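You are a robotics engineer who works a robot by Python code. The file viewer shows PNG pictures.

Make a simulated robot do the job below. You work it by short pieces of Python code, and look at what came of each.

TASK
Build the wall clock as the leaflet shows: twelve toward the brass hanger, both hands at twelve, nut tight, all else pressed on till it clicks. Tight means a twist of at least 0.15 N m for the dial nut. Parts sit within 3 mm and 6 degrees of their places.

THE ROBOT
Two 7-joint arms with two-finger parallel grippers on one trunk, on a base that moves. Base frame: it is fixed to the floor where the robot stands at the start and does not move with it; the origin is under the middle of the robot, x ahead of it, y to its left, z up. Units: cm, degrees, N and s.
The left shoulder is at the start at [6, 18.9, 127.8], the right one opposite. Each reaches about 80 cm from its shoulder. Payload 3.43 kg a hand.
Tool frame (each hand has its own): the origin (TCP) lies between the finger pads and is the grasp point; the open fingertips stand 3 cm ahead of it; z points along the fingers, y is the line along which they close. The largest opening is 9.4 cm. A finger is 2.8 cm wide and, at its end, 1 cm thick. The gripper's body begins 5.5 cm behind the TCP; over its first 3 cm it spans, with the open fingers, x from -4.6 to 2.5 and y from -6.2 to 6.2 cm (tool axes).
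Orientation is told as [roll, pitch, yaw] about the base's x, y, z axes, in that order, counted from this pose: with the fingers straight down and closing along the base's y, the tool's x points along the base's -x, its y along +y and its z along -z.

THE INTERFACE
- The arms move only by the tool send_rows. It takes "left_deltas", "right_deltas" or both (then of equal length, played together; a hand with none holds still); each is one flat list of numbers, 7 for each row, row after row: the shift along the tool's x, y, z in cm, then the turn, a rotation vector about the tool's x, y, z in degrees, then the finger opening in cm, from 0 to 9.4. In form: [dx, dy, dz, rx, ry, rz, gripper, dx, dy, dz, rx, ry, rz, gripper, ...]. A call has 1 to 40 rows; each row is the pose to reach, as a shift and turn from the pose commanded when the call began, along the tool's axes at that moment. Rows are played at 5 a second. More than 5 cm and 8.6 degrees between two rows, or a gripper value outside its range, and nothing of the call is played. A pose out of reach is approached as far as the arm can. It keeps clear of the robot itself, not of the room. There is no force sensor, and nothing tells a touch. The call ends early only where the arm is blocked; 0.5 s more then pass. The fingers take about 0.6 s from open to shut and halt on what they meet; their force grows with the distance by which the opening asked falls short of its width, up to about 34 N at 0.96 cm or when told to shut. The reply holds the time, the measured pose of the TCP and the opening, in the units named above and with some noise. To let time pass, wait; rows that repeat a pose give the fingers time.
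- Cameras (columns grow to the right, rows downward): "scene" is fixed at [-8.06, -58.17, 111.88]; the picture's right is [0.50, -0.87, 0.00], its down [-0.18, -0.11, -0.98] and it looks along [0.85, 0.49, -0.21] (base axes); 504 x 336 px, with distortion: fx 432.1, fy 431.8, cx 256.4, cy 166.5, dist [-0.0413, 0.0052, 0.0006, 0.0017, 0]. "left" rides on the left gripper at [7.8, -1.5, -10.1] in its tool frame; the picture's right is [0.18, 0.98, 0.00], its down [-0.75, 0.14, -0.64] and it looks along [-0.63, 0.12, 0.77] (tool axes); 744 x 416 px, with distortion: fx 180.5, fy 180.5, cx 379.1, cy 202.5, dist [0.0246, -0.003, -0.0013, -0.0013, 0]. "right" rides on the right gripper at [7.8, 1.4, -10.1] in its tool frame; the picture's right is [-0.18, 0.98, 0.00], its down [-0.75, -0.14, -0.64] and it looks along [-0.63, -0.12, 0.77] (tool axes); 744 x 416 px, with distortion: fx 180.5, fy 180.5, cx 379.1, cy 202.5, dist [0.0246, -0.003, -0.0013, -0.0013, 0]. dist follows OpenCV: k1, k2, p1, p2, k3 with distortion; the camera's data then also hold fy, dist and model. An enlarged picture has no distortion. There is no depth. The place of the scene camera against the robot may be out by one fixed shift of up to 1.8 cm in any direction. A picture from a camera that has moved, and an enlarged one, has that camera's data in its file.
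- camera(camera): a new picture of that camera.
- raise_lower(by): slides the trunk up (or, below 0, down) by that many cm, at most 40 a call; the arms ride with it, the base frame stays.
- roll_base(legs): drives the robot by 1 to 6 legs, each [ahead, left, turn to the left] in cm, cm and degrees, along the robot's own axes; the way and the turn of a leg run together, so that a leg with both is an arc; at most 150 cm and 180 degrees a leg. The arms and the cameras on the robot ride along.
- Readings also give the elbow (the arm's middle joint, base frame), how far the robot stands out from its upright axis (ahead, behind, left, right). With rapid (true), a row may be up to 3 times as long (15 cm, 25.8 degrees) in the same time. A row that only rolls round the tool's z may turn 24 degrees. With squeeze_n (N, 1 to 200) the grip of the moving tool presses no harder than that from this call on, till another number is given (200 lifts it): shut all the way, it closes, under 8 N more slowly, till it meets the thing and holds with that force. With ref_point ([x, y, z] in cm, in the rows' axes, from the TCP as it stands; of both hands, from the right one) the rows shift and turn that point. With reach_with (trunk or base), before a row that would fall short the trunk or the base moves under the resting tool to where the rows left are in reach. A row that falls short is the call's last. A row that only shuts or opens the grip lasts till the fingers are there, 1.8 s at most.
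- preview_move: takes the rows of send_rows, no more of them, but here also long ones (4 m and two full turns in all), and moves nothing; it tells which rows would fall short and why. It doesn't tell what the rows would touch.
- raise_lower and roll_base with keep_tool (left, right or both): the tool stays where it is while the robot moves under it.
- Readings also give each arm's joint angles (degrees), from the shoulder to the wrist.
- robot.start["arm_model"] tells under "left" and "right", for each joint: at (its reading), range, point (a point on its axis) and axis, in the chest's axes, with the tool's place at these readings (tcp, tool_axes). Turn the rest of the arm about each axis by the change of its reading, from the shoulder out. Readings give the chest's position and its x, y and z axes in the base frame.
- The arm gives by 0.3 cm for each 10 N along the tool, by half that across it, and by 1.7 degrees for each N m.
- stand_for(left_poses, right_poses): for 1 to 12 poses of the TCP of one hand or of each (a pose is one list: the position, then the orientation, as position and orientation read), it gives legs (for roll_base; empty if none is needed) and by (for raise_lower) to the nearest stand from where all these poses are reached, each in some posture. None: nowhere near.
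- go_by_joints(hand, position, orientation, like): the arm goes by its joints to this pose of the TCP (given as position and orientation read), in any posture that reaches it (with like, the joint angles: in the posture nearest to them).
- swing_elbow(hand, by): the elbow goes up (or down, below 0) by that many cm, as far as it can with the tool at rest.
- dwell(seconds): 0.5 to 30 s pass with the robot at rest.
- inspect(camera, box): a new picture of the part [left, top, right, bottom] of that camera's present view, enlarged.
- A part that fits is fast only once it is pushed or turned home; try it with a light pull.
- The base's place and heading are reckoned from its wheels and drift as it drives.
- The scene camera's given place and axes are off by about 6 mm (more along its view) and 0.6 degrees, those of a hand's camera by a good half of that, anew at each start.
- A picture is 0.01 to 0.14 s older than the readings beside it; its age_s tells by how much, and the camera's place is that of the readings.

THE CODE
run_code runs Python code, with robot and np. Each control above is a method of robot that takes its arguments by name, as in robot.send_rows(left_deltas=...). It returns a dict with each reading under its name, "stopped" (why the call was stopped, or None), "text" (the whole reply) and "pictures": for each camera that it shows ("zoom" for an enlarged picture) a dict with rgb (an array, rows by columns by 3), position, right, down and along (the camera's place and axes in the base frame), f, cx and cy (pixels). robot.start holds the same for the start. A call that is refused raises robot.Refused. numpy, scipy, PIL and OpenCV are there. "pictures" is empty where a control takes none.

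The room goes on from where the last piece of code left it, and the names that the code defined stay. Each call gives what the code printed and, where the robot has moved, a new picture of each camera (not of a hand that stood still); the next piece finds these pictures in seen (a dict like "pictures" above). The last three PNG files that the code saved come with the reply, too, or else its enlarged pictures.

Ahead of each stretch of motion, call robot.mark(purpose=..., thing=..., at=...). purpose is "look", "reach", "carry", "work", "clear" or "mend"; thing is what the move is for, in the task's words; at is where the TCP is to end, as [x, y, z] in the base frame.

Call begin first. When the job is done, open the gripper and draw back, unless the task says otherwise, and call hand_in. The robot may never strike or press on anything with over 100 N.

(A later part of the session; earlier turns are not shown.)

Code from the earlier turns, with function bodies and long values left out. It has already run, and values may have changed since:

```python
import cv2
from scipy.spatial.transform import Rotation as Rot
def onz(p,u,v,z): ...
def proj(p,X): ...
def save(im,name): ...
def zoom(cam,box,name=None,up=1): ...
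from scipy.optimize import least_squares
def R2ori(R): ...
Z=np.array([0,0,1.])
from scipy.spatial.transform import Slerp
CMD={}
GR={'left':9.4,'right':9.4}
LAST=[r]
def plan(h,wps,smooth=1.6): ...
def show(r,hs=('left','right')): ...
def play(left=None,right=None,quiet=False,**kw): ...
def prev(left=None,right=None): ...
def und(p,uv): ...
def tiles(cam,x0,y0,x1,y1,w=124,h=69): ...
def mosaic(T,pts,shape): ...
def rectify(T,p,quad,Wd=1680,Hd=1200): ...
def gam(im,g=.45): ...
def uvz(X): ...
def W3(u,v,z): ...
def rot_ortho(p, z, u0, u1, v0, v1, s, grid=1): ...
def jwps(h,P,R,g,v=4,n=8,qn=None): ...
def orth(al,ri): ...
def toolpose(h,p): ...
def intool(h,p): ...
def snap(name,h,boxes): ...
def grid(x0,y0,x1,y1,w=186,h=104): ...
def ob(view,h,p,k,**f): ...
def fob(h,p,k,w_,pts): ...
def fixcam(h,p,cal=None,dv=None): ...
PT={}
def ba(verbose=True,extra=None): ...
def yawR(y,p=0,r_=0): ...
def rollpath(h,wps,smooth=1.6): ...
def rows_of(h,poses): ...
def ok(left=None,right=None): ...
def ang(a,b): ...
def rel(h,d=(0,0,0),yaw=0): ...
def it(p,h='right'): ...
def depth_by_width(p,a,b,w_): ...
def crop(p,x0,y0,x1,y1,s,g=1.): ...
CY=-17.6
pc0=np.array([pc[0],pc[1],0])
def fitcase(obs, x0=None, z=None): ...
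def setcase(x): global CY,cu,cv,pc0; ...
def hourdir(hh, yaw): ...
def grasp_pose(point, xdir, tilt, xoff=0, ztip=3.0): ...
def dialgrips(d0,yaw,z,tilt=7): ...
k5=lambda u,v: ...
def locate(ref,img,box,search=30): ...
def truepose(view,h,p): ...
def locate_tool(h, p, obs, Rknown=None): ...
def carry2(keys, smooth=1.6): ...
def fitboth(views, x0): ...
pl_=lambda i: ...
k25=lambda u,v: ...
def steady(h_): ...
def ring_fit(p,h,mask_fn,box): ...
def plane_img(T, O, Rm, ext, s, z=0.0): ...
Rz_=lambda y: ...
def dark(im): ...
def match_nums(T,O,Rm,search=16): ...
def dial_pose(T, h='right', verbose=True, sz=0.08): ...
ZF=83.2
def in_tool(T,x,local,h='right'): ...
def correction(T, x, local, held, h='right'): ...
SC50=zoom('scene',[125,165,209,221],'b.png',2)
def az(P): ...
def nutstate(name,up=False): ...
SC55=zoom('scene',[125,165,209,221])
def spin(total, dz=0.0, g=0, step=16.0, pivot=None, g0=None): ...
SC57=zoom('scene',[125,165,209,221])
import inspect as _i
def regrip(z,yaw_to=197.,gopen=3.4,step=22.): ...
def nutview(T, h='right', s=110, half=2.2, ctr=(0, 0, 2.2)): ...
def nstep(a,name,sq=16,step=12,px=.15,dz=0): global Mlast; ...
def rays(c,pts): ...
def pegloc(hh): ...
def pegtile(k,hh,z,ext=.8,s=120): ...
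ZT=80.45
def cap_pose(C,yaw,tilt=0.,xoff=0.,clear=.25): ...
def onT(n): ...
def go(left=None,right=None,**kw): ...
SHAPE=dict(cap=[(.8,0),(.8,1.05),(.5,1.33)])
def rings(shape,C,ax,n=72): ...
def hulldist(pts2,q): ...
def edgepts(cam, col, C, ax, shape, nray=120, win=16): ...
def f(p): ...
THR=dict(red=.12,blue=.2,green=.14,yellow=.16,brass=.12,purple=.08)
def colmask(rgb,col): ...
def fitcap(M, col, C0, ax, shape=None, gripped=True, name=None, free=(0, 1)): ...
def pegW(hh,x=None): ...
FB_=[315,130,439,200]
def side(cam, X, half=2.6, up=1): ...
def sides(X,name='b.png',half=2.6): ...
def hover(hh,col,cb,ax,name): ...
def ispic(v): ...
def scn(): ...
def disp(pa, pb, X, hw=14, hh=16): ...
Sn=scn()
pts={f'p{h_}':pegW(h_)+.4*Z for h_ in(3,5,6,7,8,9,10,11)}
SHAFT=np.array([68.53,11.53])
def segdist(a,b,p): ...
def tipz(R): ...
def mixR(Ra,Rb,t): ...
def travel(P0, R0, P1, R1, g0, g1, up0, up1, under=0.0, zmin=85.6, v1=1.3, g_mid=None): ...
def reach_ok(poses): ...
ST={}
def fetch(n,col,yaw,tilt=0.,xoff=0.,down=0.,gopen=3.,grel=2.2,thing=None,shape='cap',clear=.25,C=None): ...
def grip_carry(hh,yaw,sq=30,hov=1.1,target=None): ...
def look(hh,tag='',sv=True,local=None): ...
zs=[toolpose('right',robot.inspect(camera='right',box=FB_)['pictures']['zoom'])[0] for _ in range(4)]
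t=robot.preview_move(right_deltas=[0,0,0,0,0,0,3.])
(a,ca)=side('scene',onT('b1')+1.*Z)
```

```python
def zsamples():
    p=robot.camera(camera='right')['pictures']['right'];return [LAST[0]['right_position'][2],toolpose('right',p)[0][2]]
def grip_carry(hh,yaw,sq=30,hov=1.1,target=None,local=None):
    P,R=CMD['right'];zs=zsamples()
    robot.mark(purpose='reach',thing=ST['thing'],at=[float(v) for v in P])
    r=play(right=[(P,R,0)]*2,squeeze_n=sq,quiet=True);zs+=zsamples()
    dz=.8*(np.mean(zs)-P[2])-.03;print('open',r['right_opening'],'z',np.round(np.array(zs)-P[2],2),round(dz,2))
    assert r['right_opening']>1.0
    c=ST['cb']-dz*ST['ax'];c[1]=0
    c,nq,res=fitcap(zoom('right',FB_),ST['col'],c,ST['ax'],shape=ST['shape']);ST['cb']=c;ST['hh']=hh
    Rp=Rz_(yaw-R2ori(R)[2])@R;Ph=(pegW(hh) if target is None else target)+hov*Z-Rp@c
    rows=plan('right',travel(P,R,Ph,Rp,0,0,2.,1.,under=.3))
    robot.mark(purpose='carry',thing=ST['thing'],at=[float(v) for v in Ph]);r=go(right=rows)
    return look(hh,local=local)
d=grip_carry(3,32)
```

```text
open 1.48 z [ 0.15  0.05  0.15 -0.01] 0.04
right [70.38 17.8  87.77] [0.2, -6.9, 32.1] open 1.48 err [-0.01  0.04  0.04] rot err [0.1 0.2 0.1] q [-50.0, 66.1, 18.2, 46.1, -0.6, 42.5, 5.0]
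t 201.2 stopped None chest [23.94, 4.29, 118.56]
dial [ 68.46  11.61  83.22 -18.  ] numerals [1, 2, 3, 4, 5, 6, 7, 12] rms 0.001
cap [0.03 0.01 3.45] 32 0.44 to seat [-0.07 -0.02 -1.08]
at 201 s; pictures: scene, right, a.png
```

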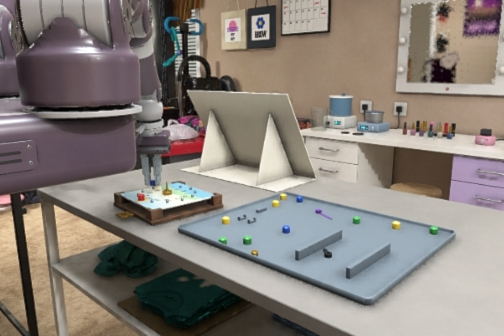

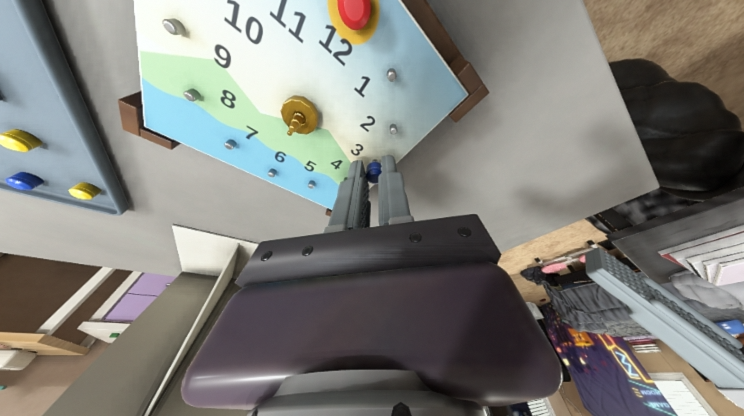

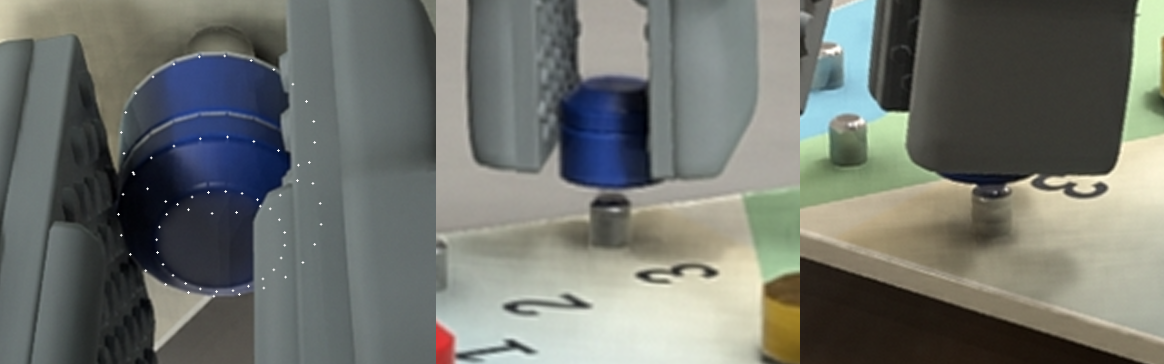

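```python
def press(hh,over=.68,adj=(0,0),local=None,gain=1.):
    P,R=CMD['right'];d=ST['d'];P1=P+gain*np.r_[d[:2],0]+np.r_[adj,0];Pe=P1+(d[2]-over)*Z
    robot.mark(purpose='work',thing=ST['thing'],at=[float(v) for v in Pe])
    r=go(right=plan('right',[(P1-.2*Z,None,0,.4),(P1+(d[2]+.1)*Z,None,0,.35),(Pe,None,0,.3)]))
    ST['Pn']=Pe+over*Z;ST['err']=r['right_position'][2]-Pe[2]
    d=look(hh,'p',local=local);ST['S0']=scn();return d
def pull(hh,lift=.25,local=None,pts=None):
    P,R=CMD['right'];Pn=P+(np.mean(zsamples())-P[2])*Z
    robot.mark(purpose='work',thing=ST['thing'],at=[float(v) for v in Pn+lift*Z])
    r=go(right=[((P+Pn)/2,R,0),(Pn,R,0),(Pn,R,0),(Pn+lift*.5*Z,R,0),(Pn+lift*Z,R,0)],squeeze_n=1.5)
    S1=scn();ST['lift']=lift
    if pts is None: pts={f'p{(hh+k-1)%12+1}':pegW((hh+k-1)%12+1)+.5*Z for k in(-2,-1,1,2)};pts['nut']=np.r_[SHAFT,83.8]
    print('rise',{k:disp(ST['S0'],S1,X)[1:].round(2).tolist() for k,X in pts.items()})
    im0=cv2.imread('a.png');d=look(hh,'q',local=local);cv2.imwrite('a.png',np.vstack([im0,cv2.imread('a.png')]))
d=press(3)
if abs(d[2])<.12 and ST['err']<.95: pull(3)
```

```text
right [70.28 17.84 86.88] [0.0, -7.1, 32.0] open 1.48 err [-0.04  0.1   0.91] rot err [ 0.1 -0.1 -0. ] q [-50.0, 68.1, 17.9, 44.8, -0.8, 42.1, 5.2]
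t 202.6 stopped None chest [23.83, 4.11, 118.61]
dial [ 68.52  11.67  83.2  -18.25] numerals [1, 2, 3, 4, 5, 6, 7, 12] rms 0.003
cap [0.03 0.   3.45] 32 0.02 to seat [ 0.01 -0.01 -0.1 ]
right [70.16 17.8  87.12] [0.1, -7.0, 32.0] open 1.56 err [-0.16  0.06  0.06] rot err [0.1 0.1 0. ] q [-50.1, 67.0, 18.3, 45.7, -0.8, 42.1, 5.4]
t 204.0 stopped None chest [23.98, 4.27, 118.56]
rise {'p1': [0.28, 0.94], 'p2': [0.39, 0.93], 'p4': [0.23, 0.92], 'p5': [0.32, 0.99], 'nut': [0.2, 0.98]}
dial [ 68.46  11.6   83.46 -18.23] numerals [1, 2, 4, 5, 6, 7, 12] rms 0.032
cap [-0.09 -0.03  3.46] 33 0.97 to seat [-0.06 -0.03 -0.16]
at 204 s; pictures: scene, right, a.png
```

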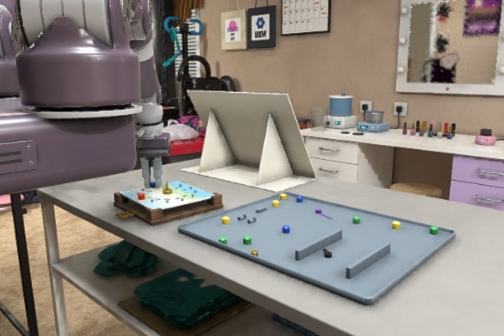

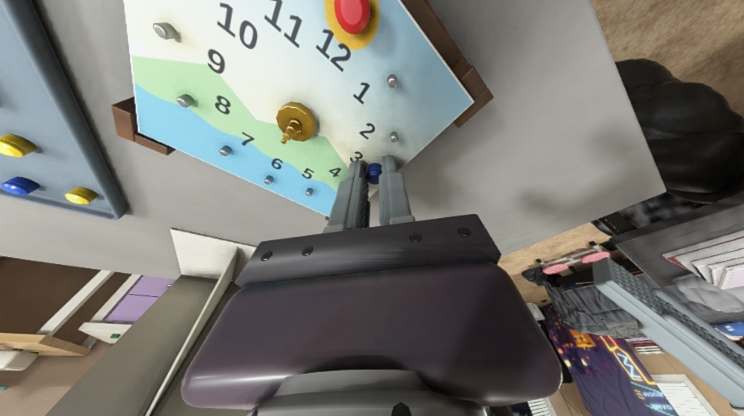

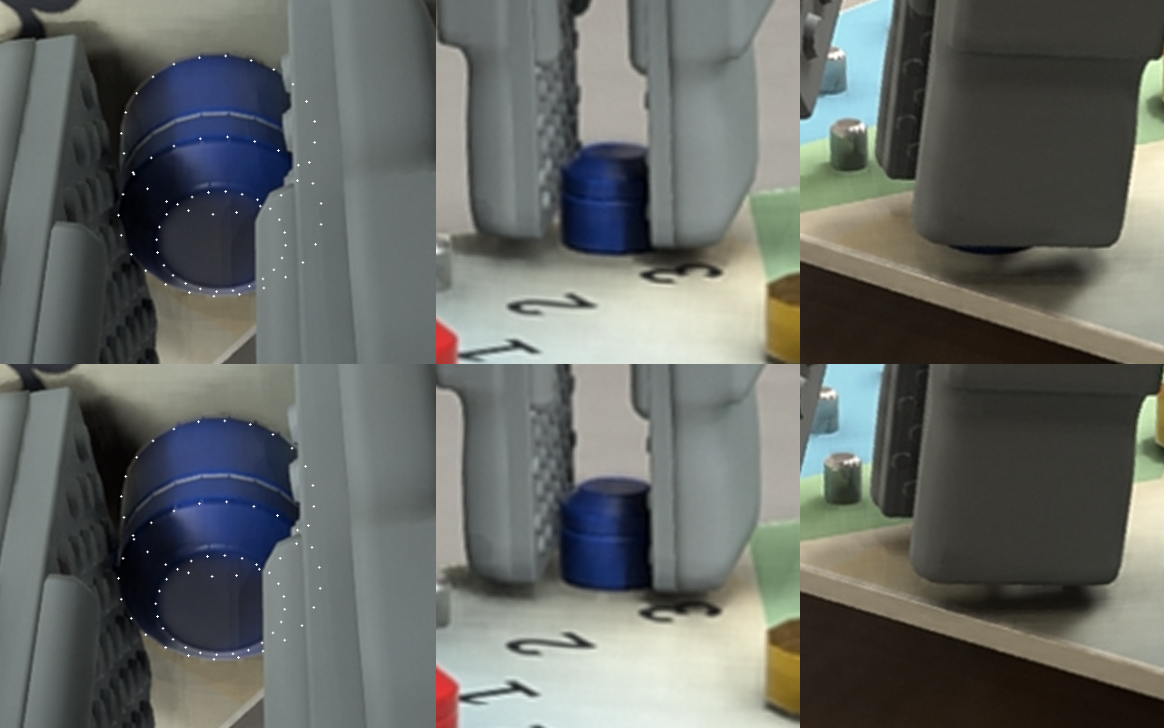

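```python
def flat(S=None):
    S1=scn();S=ST['S0'] if S is None else S
    pts={f'p{h_}':pegW(h_)+.5*Z for h_ in(1,4,7,10)};pts['nut']=np.r_[SHAFT,83.8]
    print('dial since the press',{k:disp(S,S1,X).round(2).tolist() for k,X in pts.items()})
fetch('b2','blue',32,7,down=.42);flat()
```

```text
right [ 66.36 -21.35  83.88] [-0.1, -6.9, 32.2] open 2.96 err [-0.11  0.16  0.04] rot err [-0.1  0.   0.2] q [-3.1, 41.3, 44.0, 73.8, 16.7, 16.3, -58.2]
t 209.4 stopped None chest [23.85, 4.07, 118.58]
cap off the grasp point [ 0.02 -0.21 -0.  ] 116 1.01
dial since the press {'p1': [0.01, 0.01, 0.96], 'p4': [0.01, 0.0, 0.95], 'p7': [-0.0, 0.01, 0.98], 'p10': [0.01, 0.0, 0.99], 'nut': [-0.0, 0.01, 0.99]}
at 209 s; pictures: scene, right, a.png
```

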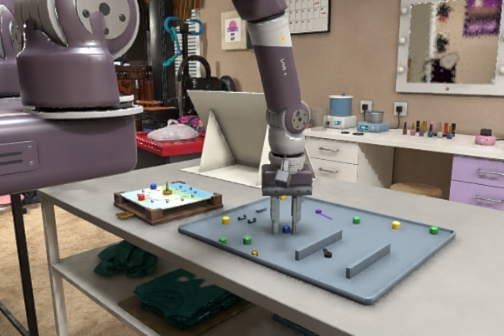

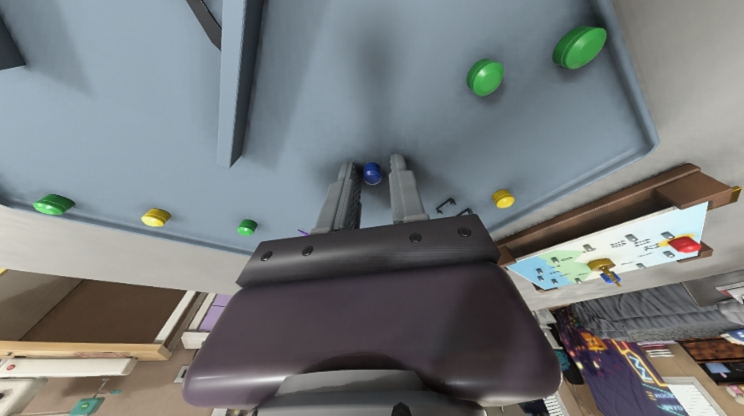

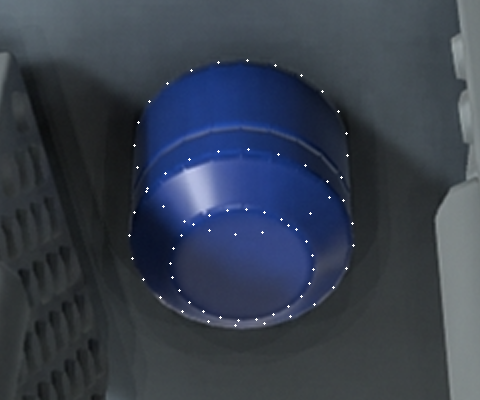

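```python
d=grip_carry(6,32)
def findcap(n,col,guess,h='right',shape='cap',name=None):
    # world place of a cap standing on the tray, from the present view of a camera
    p=robot.camera(camera=h)['pictures'][h];c=fixcam(h,p);u,v=proj(c,np.r_[guess[:2],81.]);H,W=p['rgb'].shape[:2];hw,hh=W/12+1,H/12+1
    u=np.clip(u,hw,W-hw);v=np.clip(v,hh,H-hh)
    cam=fixcam(h,robot.inspect(camera=h,box=[int(u-hw),int(v-hh),int(u+hw),int(v+hh)])['pictures']['zoom']);C=np.r_[guess[:2],ZT];sh=SHAPE[shape]
    F=(colmask(cam['rgb'],col)>THR[col]*.8).astype(np.uint8);nn,lab,st,ce=cv2.connectedComponentsWithStats(F);c0=proj(cam,C+.7*Z)
    k=[i for i in range(1,nn) if st[i,4]>150]
    if not k: return None
    i=min(k,key=lambda i:np.linalg.norm(ce[i]-c0));C=onz(cam,*ce[i],ZT+.62)-.62*Z
    for k in range(3):
        q=edgepts(cam,col,C,Z,sh,win=12 if k==0 else 7)
        s=least_squares(lambda p:hulldist(np.vstack([proj(cam,r_) for r_ in rings(sh,C+np.r_[p,0],Z)]),q),[0,0],loss='soft_l1',f_scale=.7);C=C+np.r_[s.x,0]
    print(n,h,C.round(2),'moved',(C[:2]-guess[:2]).round(2),len(q),round(float(np.median(abs(s.fun))),2));return C
for n,col,g in[('b3','blue',W3(88.5,4.5,81)),('y2','yellow',W3(81.8,6.6,81)),('y3','yellow',W3(87.4,8.9,81))]:
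    C=findcap(n,col,g);findcap(n,col,g,'scene')
    if C is not None: PT[n]=C
```

```text
open 1.49 z [0.04 0.13 0.08 0.06] 0.03
right [74.73  9.07 87.52] [0.2, -6.7, 32.0] open 1.49 err [-0.04 -0.15 -0.2 ] rot err [0.  0.4 0. ] q [-39.5, 64.3, 19.6, 48.4, 1.4, 40.8, -6.8]
t 213.2 stopped None chest [23.88, 4.18, 118.63]
dial [ 68.44  11.58  83.21 -18.15] numerals [1, 2, 3, 4, 5, 6, 7, 8, 9] rms 0.001
cap [0.08 0.01 3.44] 30 0.33 to seat [-0.08  0.11 -0.88]
b3 right [ 87.46 -14.74  80.45] moved [0.14 0.34] 120 0.39
b3 scene [ 87.71 -14.74  80.45] moved [0.38 0.34] 120 0.48
y2 right [ 81.22 -11.34  80.45] moved [-0.03  0.22] 120 0.45
y2 scene [ 81.39 -11.34  80.45] moved [0.14 0.22] 120 0.46
y3 right [ 87.32 -10.28  80.45] moved [0.1  0.26] 120 0.46
y3 scene [ 87.62 -10.19  80.45] moved [0.4  0.35] 120 0.48
at 213 s; pictures: scene, right, a.png
```

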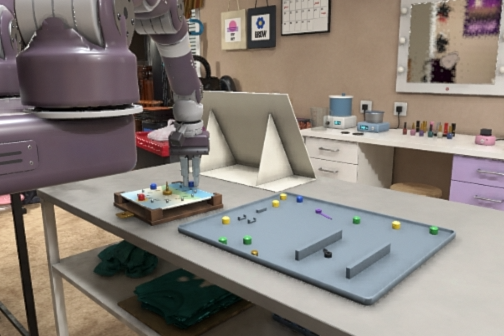

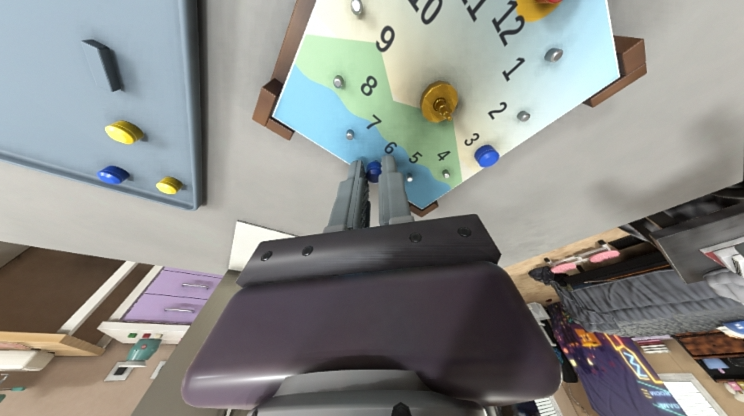

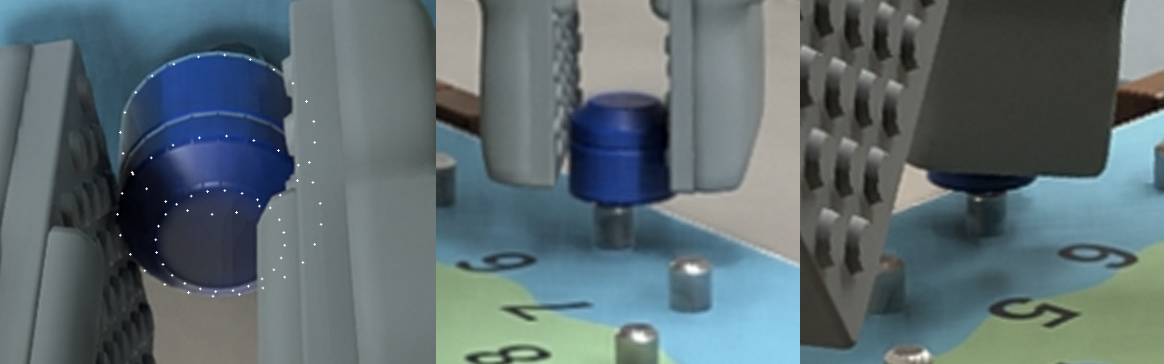

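```python
def press(hh,over=.62,adj=(0,0),local=None,gain=1.,free=.85):
    P,R=CMD['right'];d=ST['d'];P1=P+gain*np.r_[d[:2],0]+np.r_[adj,0];Pe=P1+(d[2]-over)*Z
    robot.mark(purpose='work',thing=ST['thing'],at=[float(v) for v in Pe])
    r=go(right=plan('right',[(P1-np.clip(-d[2]-free,0,.25)*Z,None,0,.12 if -d[2]<free+.1 else .35),(P1+(d[2]+.1)*Z,None,0,.35),(Pe,None,0,.3)]))
    ST['err']=r['right_position'][2]-Pe[2]
    d=look(hh,'p',local=local);ST['S0']=scn();return d
d=press(6)
if abs(d[2])<.14 and ST['err']<.95: pull(6,lift=.15)
```

```text
right [74.62  9.38 86.71] [0.2, -6.9, 32.2] open 1.49 err [-0.07  0.04  0.49] rot err [0.1 0.2 0.2] q [-39.9, 66.0, 19.3, 47.3, 1.3, 40.5, -6.4]
t 215.1 stopped None chest [23.71, 4.08, 118.65]
dial [ 68.44  11.55  83.25 -18.03] numerals [1, 2, 3, 4, 5, 7, 8, 9] rms 0.004
cap [ 0.09 -0.03  3.44] 26 0.72 to seat [-0.01 -0.03 -0.05]
right [74.78  9.3  86.69] [0.1, -6.8, 32.0] open 1.58 err [ 0.09 -0.04 -0.18] rot err [-0.   0.2  0. ] q [-39.8, 65.5, 19.5, 47.7, 1.2, 40.3, -6.4]
t 216.1 stopped None chest [24.0, 4.3, 118.53]
rise {'p4': [-0.0, 0.99], 'p5': [0.01, 0.98], 'p7': [0.0, 0.99], 'p8': [0.0, 1.0], 'nut': [-0.0, 1.0]}
dial [ 68.39  11.59  83.14 -17.96] numerals [2, 3, 4, 5, 7, 8, 9] rms 0.001
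cap [ 0.05 -0.03  3.44] 19 0.41 to seat [-0.1  -0.02 -0.07]
at 216 s; pictures: scene, right, a.png
```

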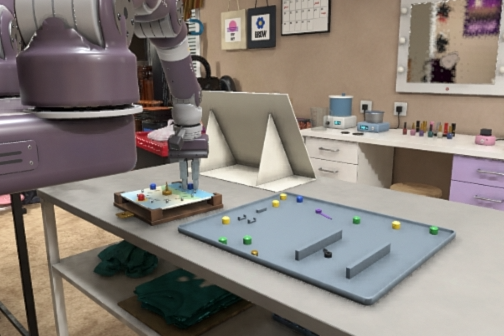

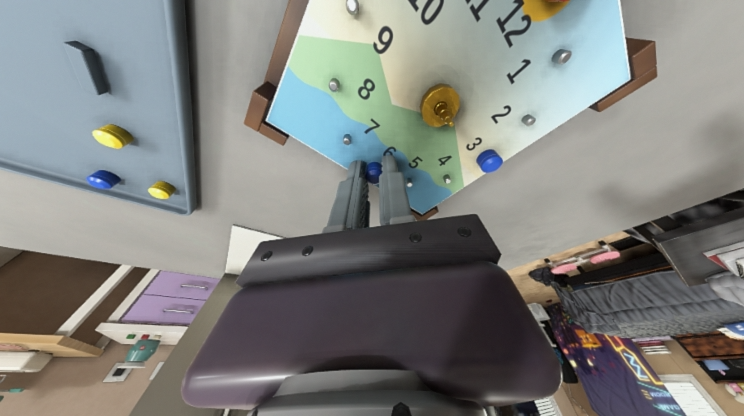

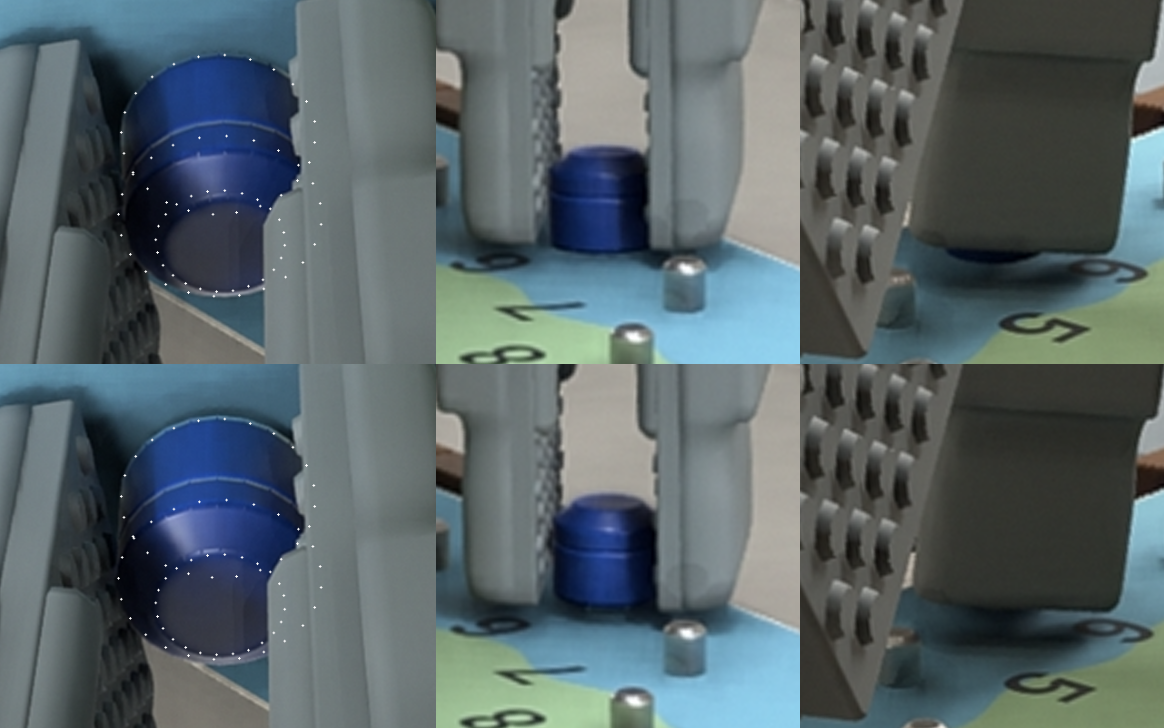

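```python
P,R=CMD['right']
robot.mark(purpose='mend',thing='blue cap',at=[float(v) for v in P-.95*Z])
r=play(right=[(P,R,0)]*2,squeeze_n=30,quiet=True)
ST['cb']=ST['cb']+.05*ST['ax']
r=go(right=plan('right',[(P-.95*Z+[-.03,-.02,0],None,0,.25)]))
d=look(6,'p2');ST['S0']=scn()
```

```text
right [74.8   9.33 86.53] [-0.1, -6.9, 32.1] open 1.5 err [0.14 0.01 0.61] rot err [-0.1  0.   0.1] q [-39.9, 66.6, 19.1, 46.9, 0.9, 40.6, -6.2]
t 218.0 stopped None chest [23.8, 4.12, 118.56]
dial [ 68.4   11.58  83.24 -17.97] numerals [2, 3, 4, 5, 7, 8, 9] rms 0.001
cap [ 0.08 -0.02  3.39] 17 0.31 to seat [-0.1  -0.02  0.08]
at 218 s; pictures: scene, a.png
```

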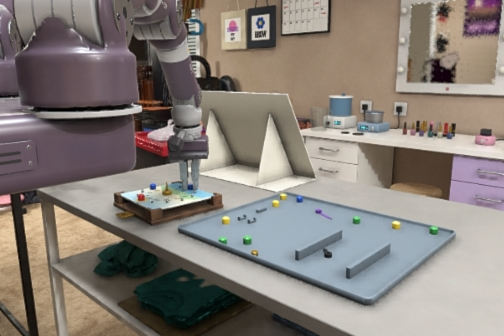

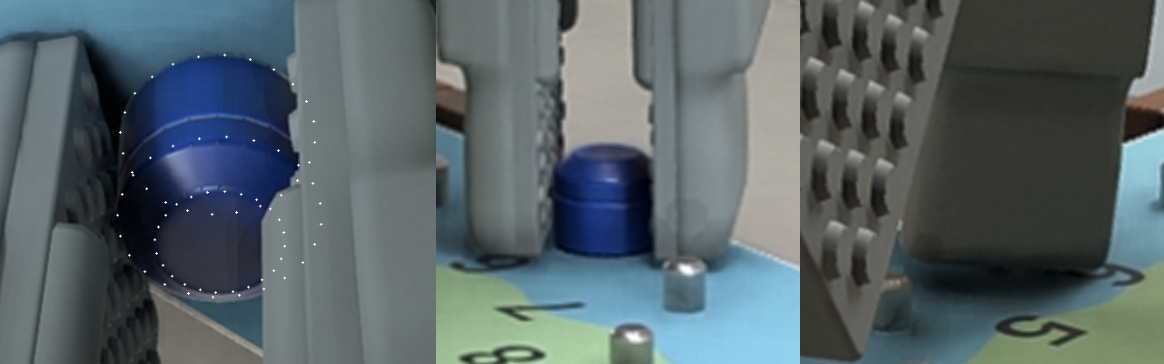

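```python
pull(6,lift=.25)
```

```text
right [74.66  9.36 86.66] [-0.4, -6.9, 32.1] open 1.57 err [-0.    0.04 -0.12] rot err [-0.4 -0.1  0.1] q [-40.1, 65.4, 19.7, 48.0, 0.6, 39.9, -5.8]
t 219.3 stopped None chest [23.94, 4.12, 118.55]
rise {'p4': [0.15, 0.97], 'p5': [0.22, 0.97], 'p7': [0.22, 0.99], 'p8': [0.19, 0.99], 'nut': [0.12, 0.98]}
dial [ 68.36  11.68  83.27 -17.85] numerals [2, 3, 4, 5, 7, 8, 9] rms 0.015
cap [ 0.01 -0.04  3.39] 18 0.28 to seat [-0.14 -0.04  0.1 ]
at 219 s; pictures: scene, a.png
```

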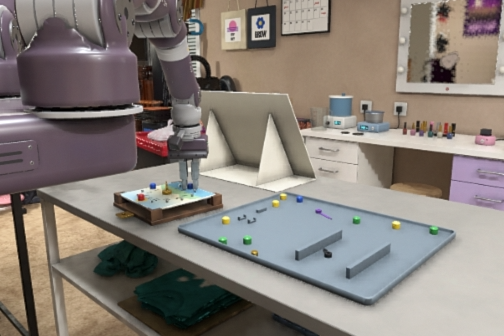

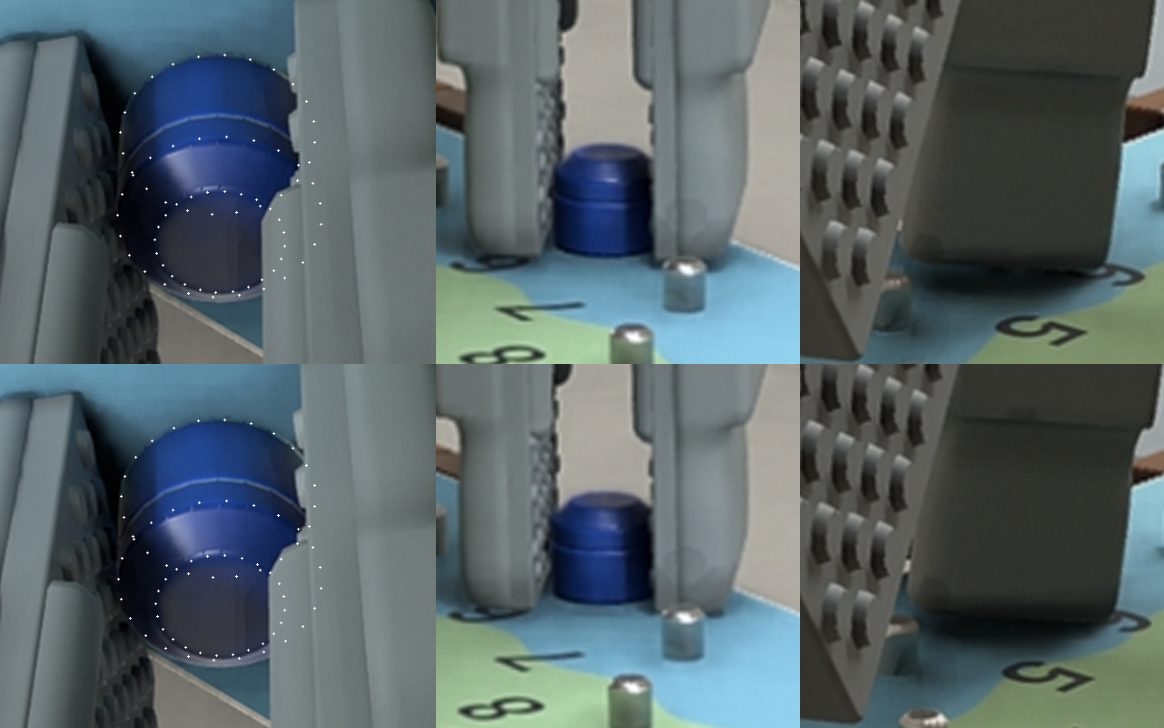

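```python
PT['b3'][:2]=[87.5,-14.75]
for tl in(12,14,16):
    Pg,Rg=cap_pose(onT('b3'),3,tl,.5,.18);print(tl,reach_ok([(Pg+4*Z,Rg),(Pg,Rg)]))
```

```text
12 True
14 True
16 True
at 219 s; pictures: scene
```

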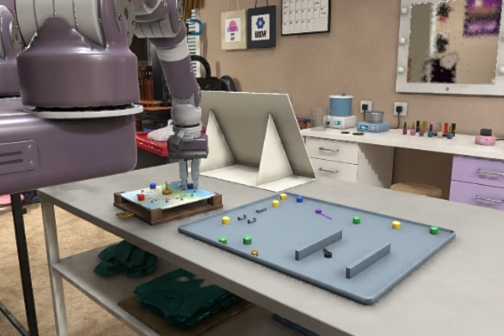

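```python
def mintilt(C,yaw,xoff=0):
    for tl in range(0,25,2):
        Pg,Rg=cap_pose(C,yaw,tl,xoff,.18)
        if reach_ok([(Pg+4*Z,Rg),(Pg-.3*Z,Rg)]) is True: return tl
for n,yw in[('b3',3),('y3',5),('y2',5),('g3',-17),('y4',-24),('g4',-30),('g1',-13),('g2',0)]: print(n,mintilt(onT(n),yw),end='; ')
for hh,yw in[(2,12),(4,30),(4,42),(5,12),(7,42),(1,42)]: print(hh,yw,mintilt(pegW(hh)-.4*Z,yw),end='; ')
fetch('b3','blue',3,12,xoff=.4,down=.3,clear=.18);flat()
```

```text
b3 12; y3 12; y2 0; g3 0; y4 6; g4 16; g1 0; g2 0; 2 12 0; 4 30 4; 4 42 4; 5 12 4; 7 42 0; 1 42 0; right [ 87.14 -14.79  83.72] [0.1, -11.8, 3.1] open 3.07 err [-0.13 -0.03 -0.11] rot err [0.1 0.2 0.1] q [-13.9, 99.9, -6.3, 19.0, 1.0, 55.5, -3.1]
t 223.5 stopped None chest [23.91, 4.04, 118.28]
cap off the grasp point [-0.24 -0.16  0.05] 117 0.51
dial since the press {'p1': [-0.1, -0.01, 0.98], 'p4': [-0.11, -0.01, 0.93], 'p7': [nan, nan, 0.0], 'p10': [-0.08, -0.01, 0.95], 'nut': [-0.11, -0.01, 0.93]}
at 223 s; pictures: scene, right, a.png
```

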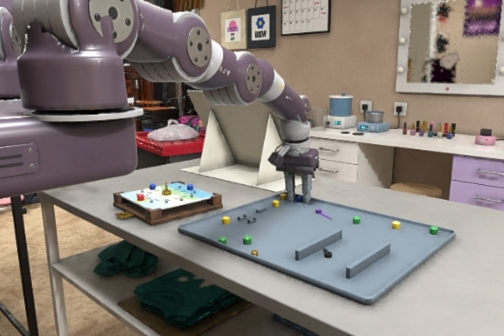

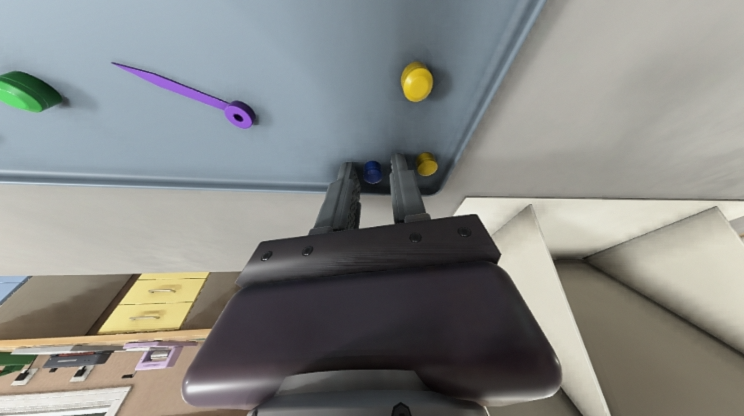

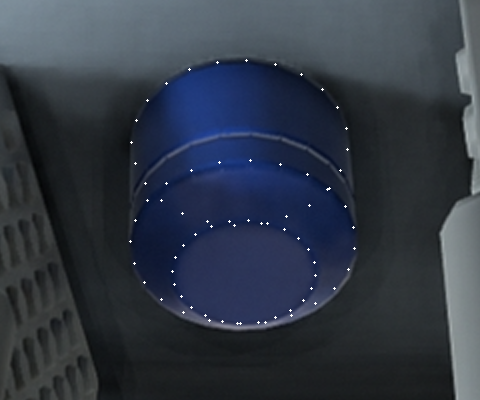

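```python
PH1=[zoom('right',b) for b in([100,50,224,119],[170,75,294,144])];findcap('y3','yellow',PT['y3']);findcap('y2','yellow',PT['y2'])
setcase([68.42,11.62,-18.0])
import functools
_gc=_i.getsource(grip_carry).replace('-.03;print','+.04;print').replace('hov=1.1','hov=1.15');exec(_gc)
d=grip_carry(9,18)
```

```text
y3 right [ 87.53 -10.39  80.45] moved [ 0.21 -0.11] 120 1.03
y2 right [ 81.38 -11.51  80.45] moved [ 0.16 -0.17] 117 1.48
open 1.51 z [-0.11 -0.12 -0.12 -0.11] -0.05
right [66.05  5.19 87.96] [0.2, -11.7, 18.1] open 1.51 err [0.12 0.22 0.28] rot err [0.1 0.3 0.1] q [-41.2, 50.5, 16.5, 91.6, -10.3, 9.9, 19.8]
t 227.5 stopped None chest [23.98, 4.15, 118.87]
dial [ 68.37  11.65  83.21 -17.9 ] numerals [1, 2, 3, 4, 5, 10, 11, 12] rms 0.003
cap [ 0.22 -0.02  3.36] 34 0.52 to seat [-0.06 -0.08 -1.28]
at 228 s; pictures: scene, right, a.png
```

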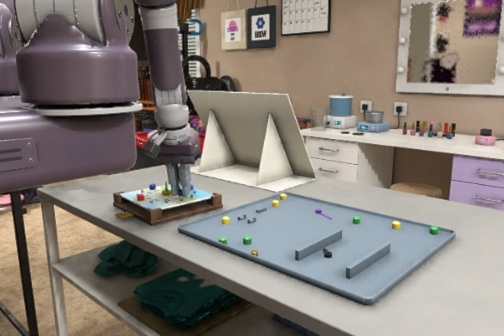

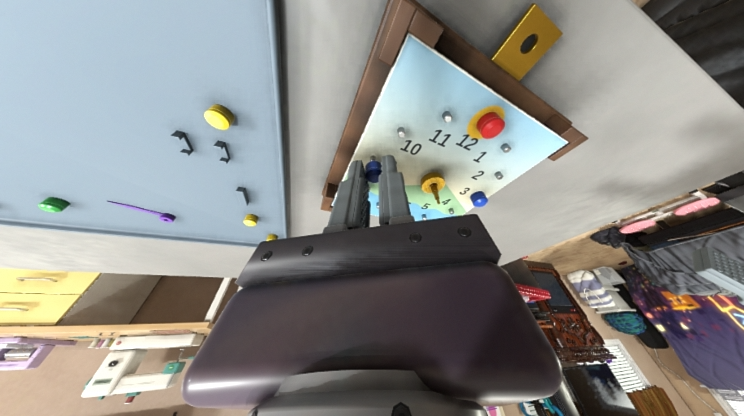

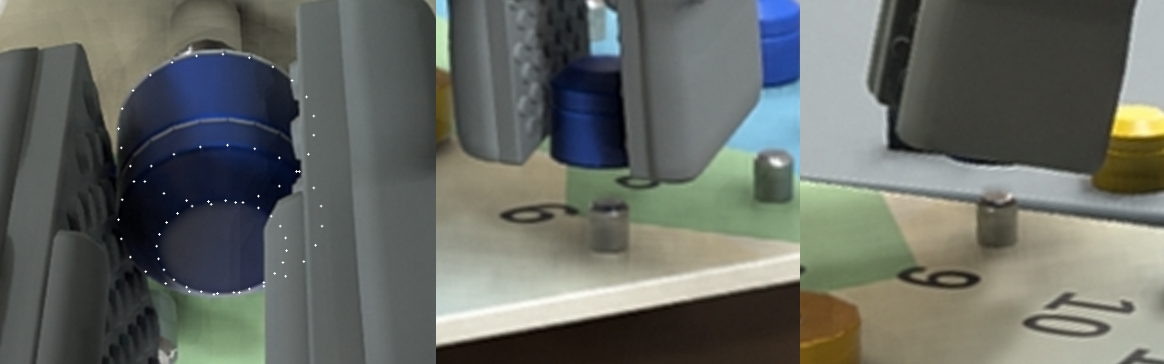

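```python
def enter(hh,dz,adj=(0,0),gain=1.,local=None,drop=.3):
    P,R=CMD['right'];d=ST['d'];P1=P+gain*np.r_[d[:2],0]+np.r_[adj,0];Pe=P1-dz*Z
    robot.mark(purpose='carry',thing=ST['thing'],at=[float(v) for v in Pe])
    r=go(right=plan('right',[(P1-drop*Z,None,0,.35),(Pe,None,0,.35)]))
    return look(hh,'e',local=local)
def home(hh,dz,adj=(0,0),local=None):
    P,R=CMD['right'];Pe=P+np.r_[adj,0]-dz*Z
    robot.mark(purpose='work',thing=ST['thing'],at=[float(v) for v in Pe])
    r=go(right=plan('right',[(Pe,None,0,.3)]));ST['err']=r['right_position'][2]-Pe[2]
    d=look(hh,'p',local=local);ST['S0']=scn();return d
d=enter(9,1.08,gain=.7)
```

```text
right [65.96  4.99 86.69] [0.2, -11.9, 18.1] open 1.51 err [0.08 0.08 0.09] rot err [0.2 0.2 0.1] q [-41.0, 52.1, 17.2, 90.3, -11.5, 8.7, 20.9]
t 228.8 stopped None chest [23.97, 4.18, 118.87]
dial [ 68.23  11.74  83.22 -17.91] numerals [1, 2, 3, 4, 5, 10, 11, 12] rms 0.002
cap [ 0.22 -0.04  3.36] 35 1.05 to seat [-0.07  0.05 -0.05]
at 229 s; pictures: scene, right, a.png
```

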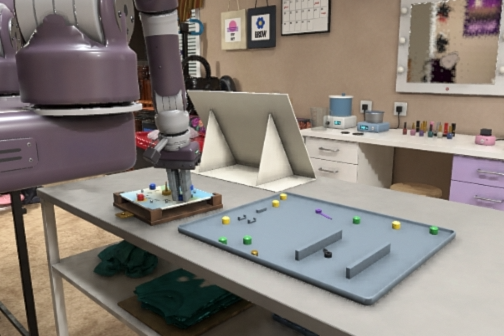

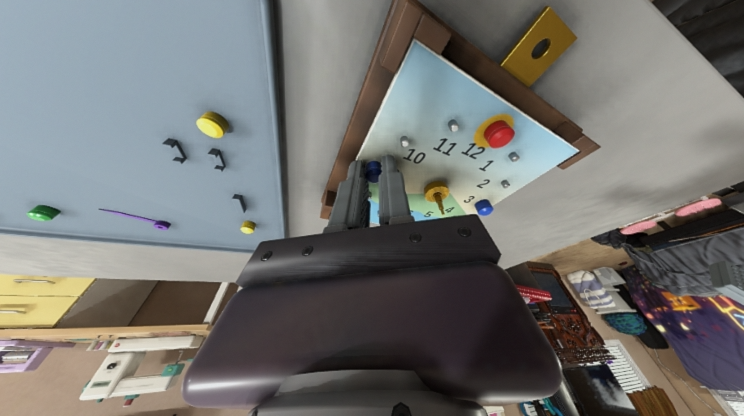

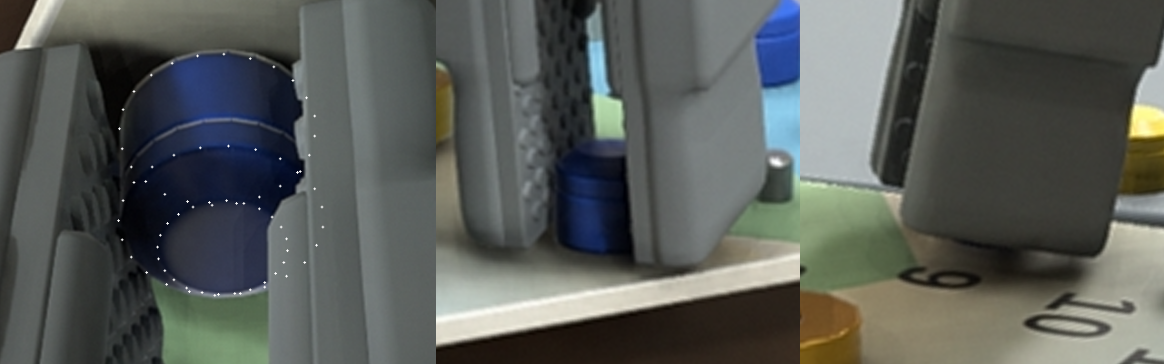

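```python
d=home(9,.68,adj=(-.03,.03))
pull(9,lift=.25)
```

```text
right [66.01  4.93 86.44] [0.2, -12.0, 18.0] open 1.51 err [ 0.16 -0.01  0.52] rot err [0.2 0.1 0. ] q [-41.1, 52.4, 17.5, 89.8, -12.6, 8.6, 22.1]
t 229.7 stopped None chest [23.93, 4.09, 118.96]
dial [ 68.36  11.72  83.43 -17.87] numerals [1, 2, 3, 4, 5, 10, 11, 12] rms 0.004
cap [ 0.22 -0.06  3.36] 35 0.93 to seat [-0.1   0.01  0.08]
right [65.93  5.02 86.82] [0.0, -11.6, 18.0] open 1.58 err [0.08 0.08 0.01] rot err [-0.1  0.4 -0. ] q [-41.1, 51.9, 17.3, 90.2, -12.0, 9.2, 21.5]
t 231.0 stopped None chest [23.92, 4.36, 118.82]
rise {'p7': [0.2, 0.99], 'p8': [0.23, 0.98], 'p10': [0.21, 0.92], 'p11': [0.16, 0.94], 'nut': [0.15, 0.95]}
dial [ 68.41  11.77  83.18 -17.96] numerals [1, 2, 3, 4, 5, 10, 11, 12] rms 0.025
cap [ 0.23 -0.06  3.36] 37 1.04 to seat [ 0.03  0.12 -0.23]
at 231 s; pictures: scene, a.png
```

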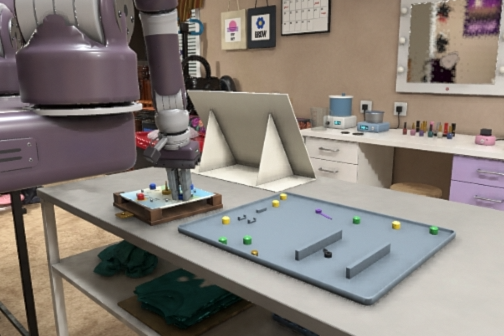

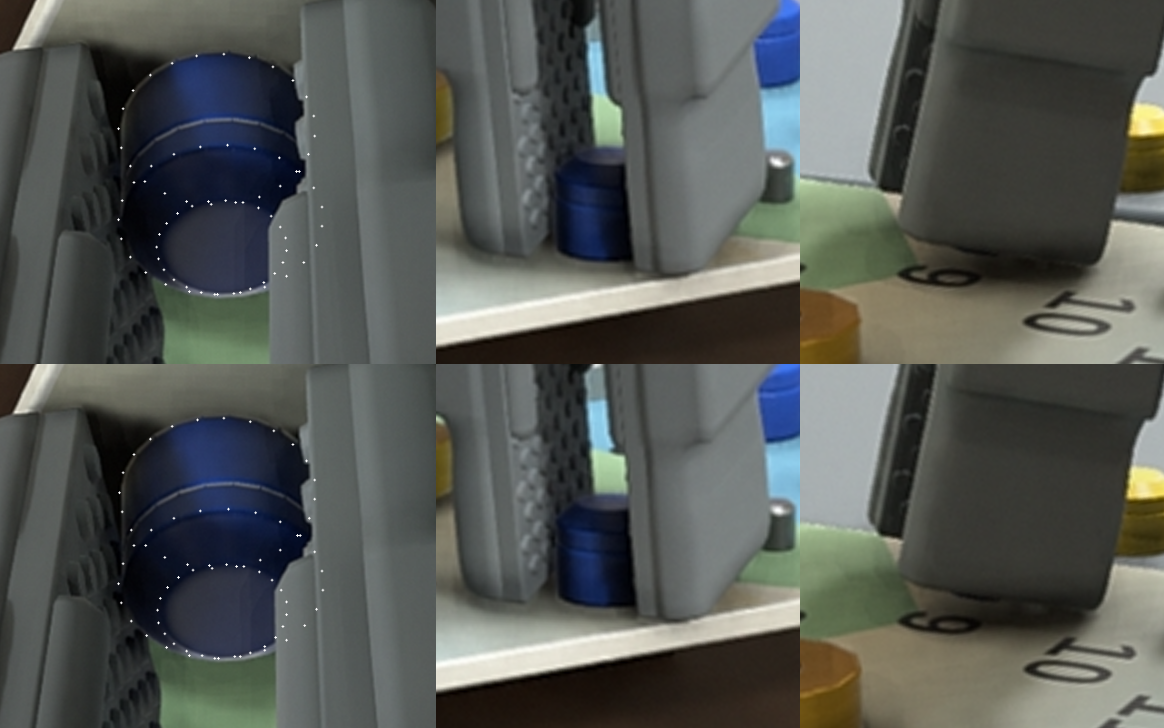

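```python
exec(_gc.replace('+.04;print','+.01;print'))
setcase([68.35,11.68,-17.9])
PT['g3'][:2]=[79.1,-31.95]
fetch('g3','green',-5,6,xoff=.15,down=.3,clear=.25);flat()
if abs(ST['cb']-ST['c0'])[:2].max()<.45:
    findcap('g4','green',PT['g4']);findcap('y4','yellow',PT['y4']);PH2=[zoom('right',b) for b in grid(400,120,600,230,124,69)]
    d=grip_carry(4,25)
```

```text
right [ 78.85 -31.94  83.98] [-0.2, -6.0, -5.0] open 3.01 err [-0.09 -0.    0.16] rot err [-0.2  0.  -0. ] q [4.1, 79.6, 1.9, 52.3, 1.9, 40.3, -13.7]
t 235.3 stopped None chest [23.99, 4.05, 118.9]
cap off the grasp point [-0.2  -0.05  0.02] 107 1.01
dial since the press {'p1': [0.0, -0.0, 0.99], 'p4': [0.01, -0.03, 0.94], 'p7': [0.01, -0.0, 0.99], 'p10': [-0.0, -0.01, 0.73], 'nut': [0.01, -0.03, 0.52]}
g4 right [ 80.85 -47.68  80.45] moved [ 0.12 -0.59] 119 0.5
y4 right [ 80.25 -40.34  80.45] moved [ 0.29 -0.26] 120 0.97
open 1.47 z [0.16 0.12 0.16 0.12] 0.12
right [73.19 16.05 87.7 ] [0.3, -5.7, 24.8] open 1.47 err [ 0.12  0.01 -0.14] rot err [ 0.1  0.4 -0.2] q [-47.0, 77.3, 1.5, 48.9, -0.8, 46.5, 9.4]
t 240.0 stopped None chest [23.89, 4.33, 118.81]
dial [ 68.25  11.62  83.1  -17.9 ] numerals [1, 2, 3, 4, 5, 6, 7, 8, 9] rms 0.001
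cap [-0.06 -0.04  3.52] 20 0.56 to seat [-0.18 -0.11 -0.98]
at 240 s; pictures: scene, right, a.png
```

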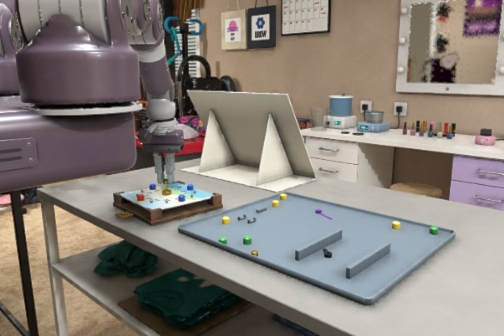

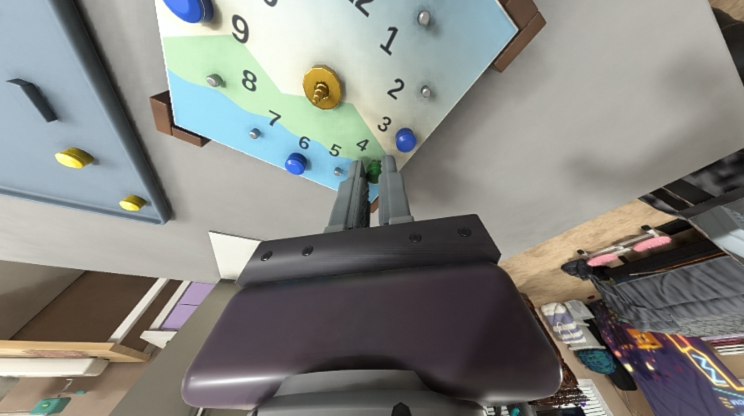

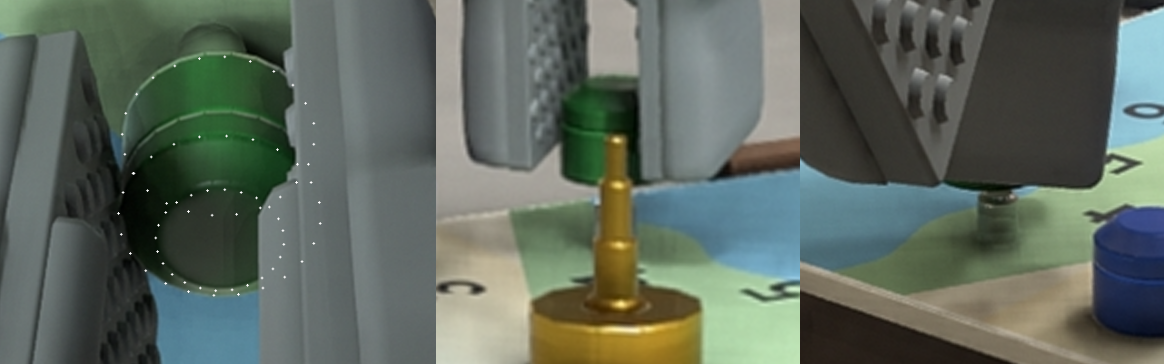

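```python
d=enter(4,.78,drop=.1)
```

```text
right [72.88 15.88 87.32] [0.1, -5.9, 24.8] open 1.47 err [-0.02 -0.05  0.26] rot err [ 0.   0.1 -0.2] q [-47.1, 77.0, 2.1, 49.7, -0.9, 45.2, 9.6]
t 241.1 stopped None chest [23.75, 4.16, 118.85]
dial [ 68.36  11.64  83.27 -17.98] numerals [1, 2, 3, 4, 5, 6, 7, 8, 9] rms 0.001
cap [-0.07 -0.03  3.52] 16 0.1 to seat [ 0.11 -0.04 -0.61]
at 241 s; pictures: scene, right, a.png
```

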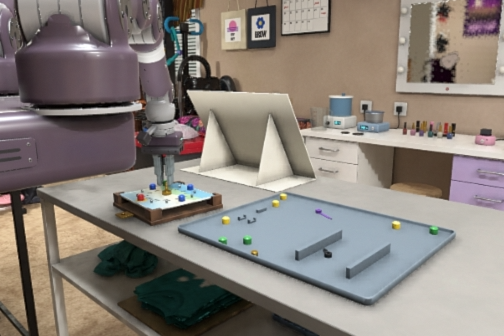

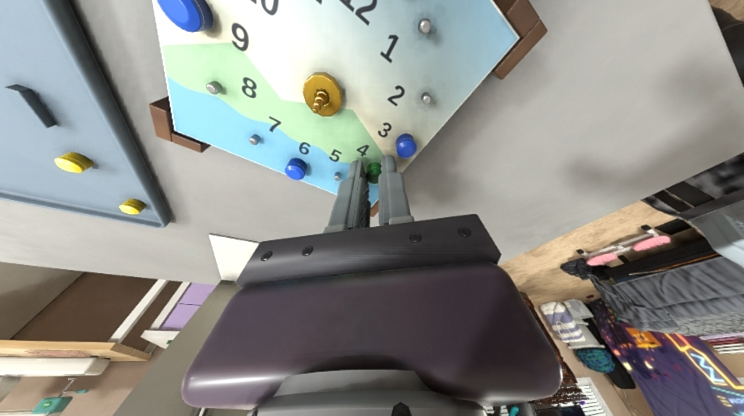

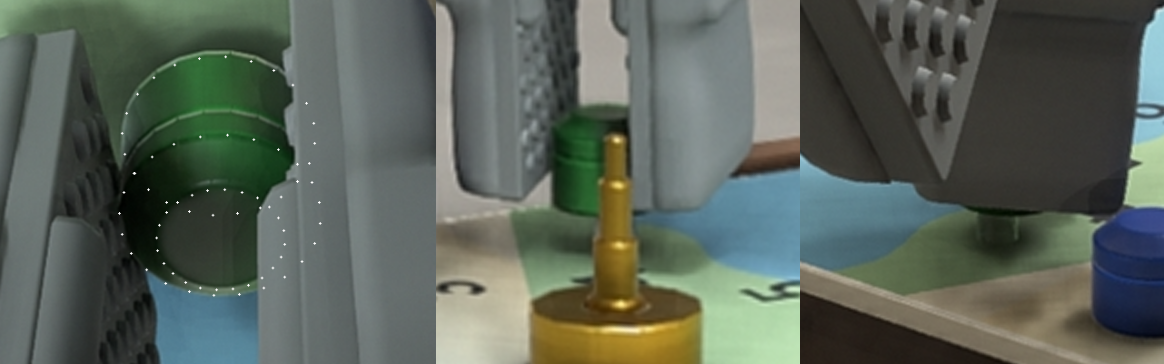

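```python
P,R=CMD['right'];P1=P+[.11,-.04,.12]
robot.mark(purpose='carry',thing='green cap',at=[float(v) for v in P1-.25*Z])
r=go(right=[(P+[.04,-.01,.12],R,0),(P1,R,0),(P1-.1*Z,R,0),(P1-.25*Z,R,0)]);d=look(4,'e')
```

```text
right [73.03 15.95 86.89] [0.3, -5.7, 24.8] open 1.47 err [ 0.02  0.06 -0.04] rot err [ 0.1  0.4 -0.2] q [-47.0, 77.8, 2.0, 48.9, -0.8, 45.5, 9.4]
t 242.4 stopped None chest [24.05, 4.29, 118.93]
dial [ 68.32  11.68  83.14 -17.83] numerals [1, 2, 3, 4, 5, 6, 7, 8] rms 0.001
cap [-0.07 -0.03  3.52] 19 0.44 to seat [-0.05  0.02 -0.17]
at 242 s; pictures: scene, right, a.png
```

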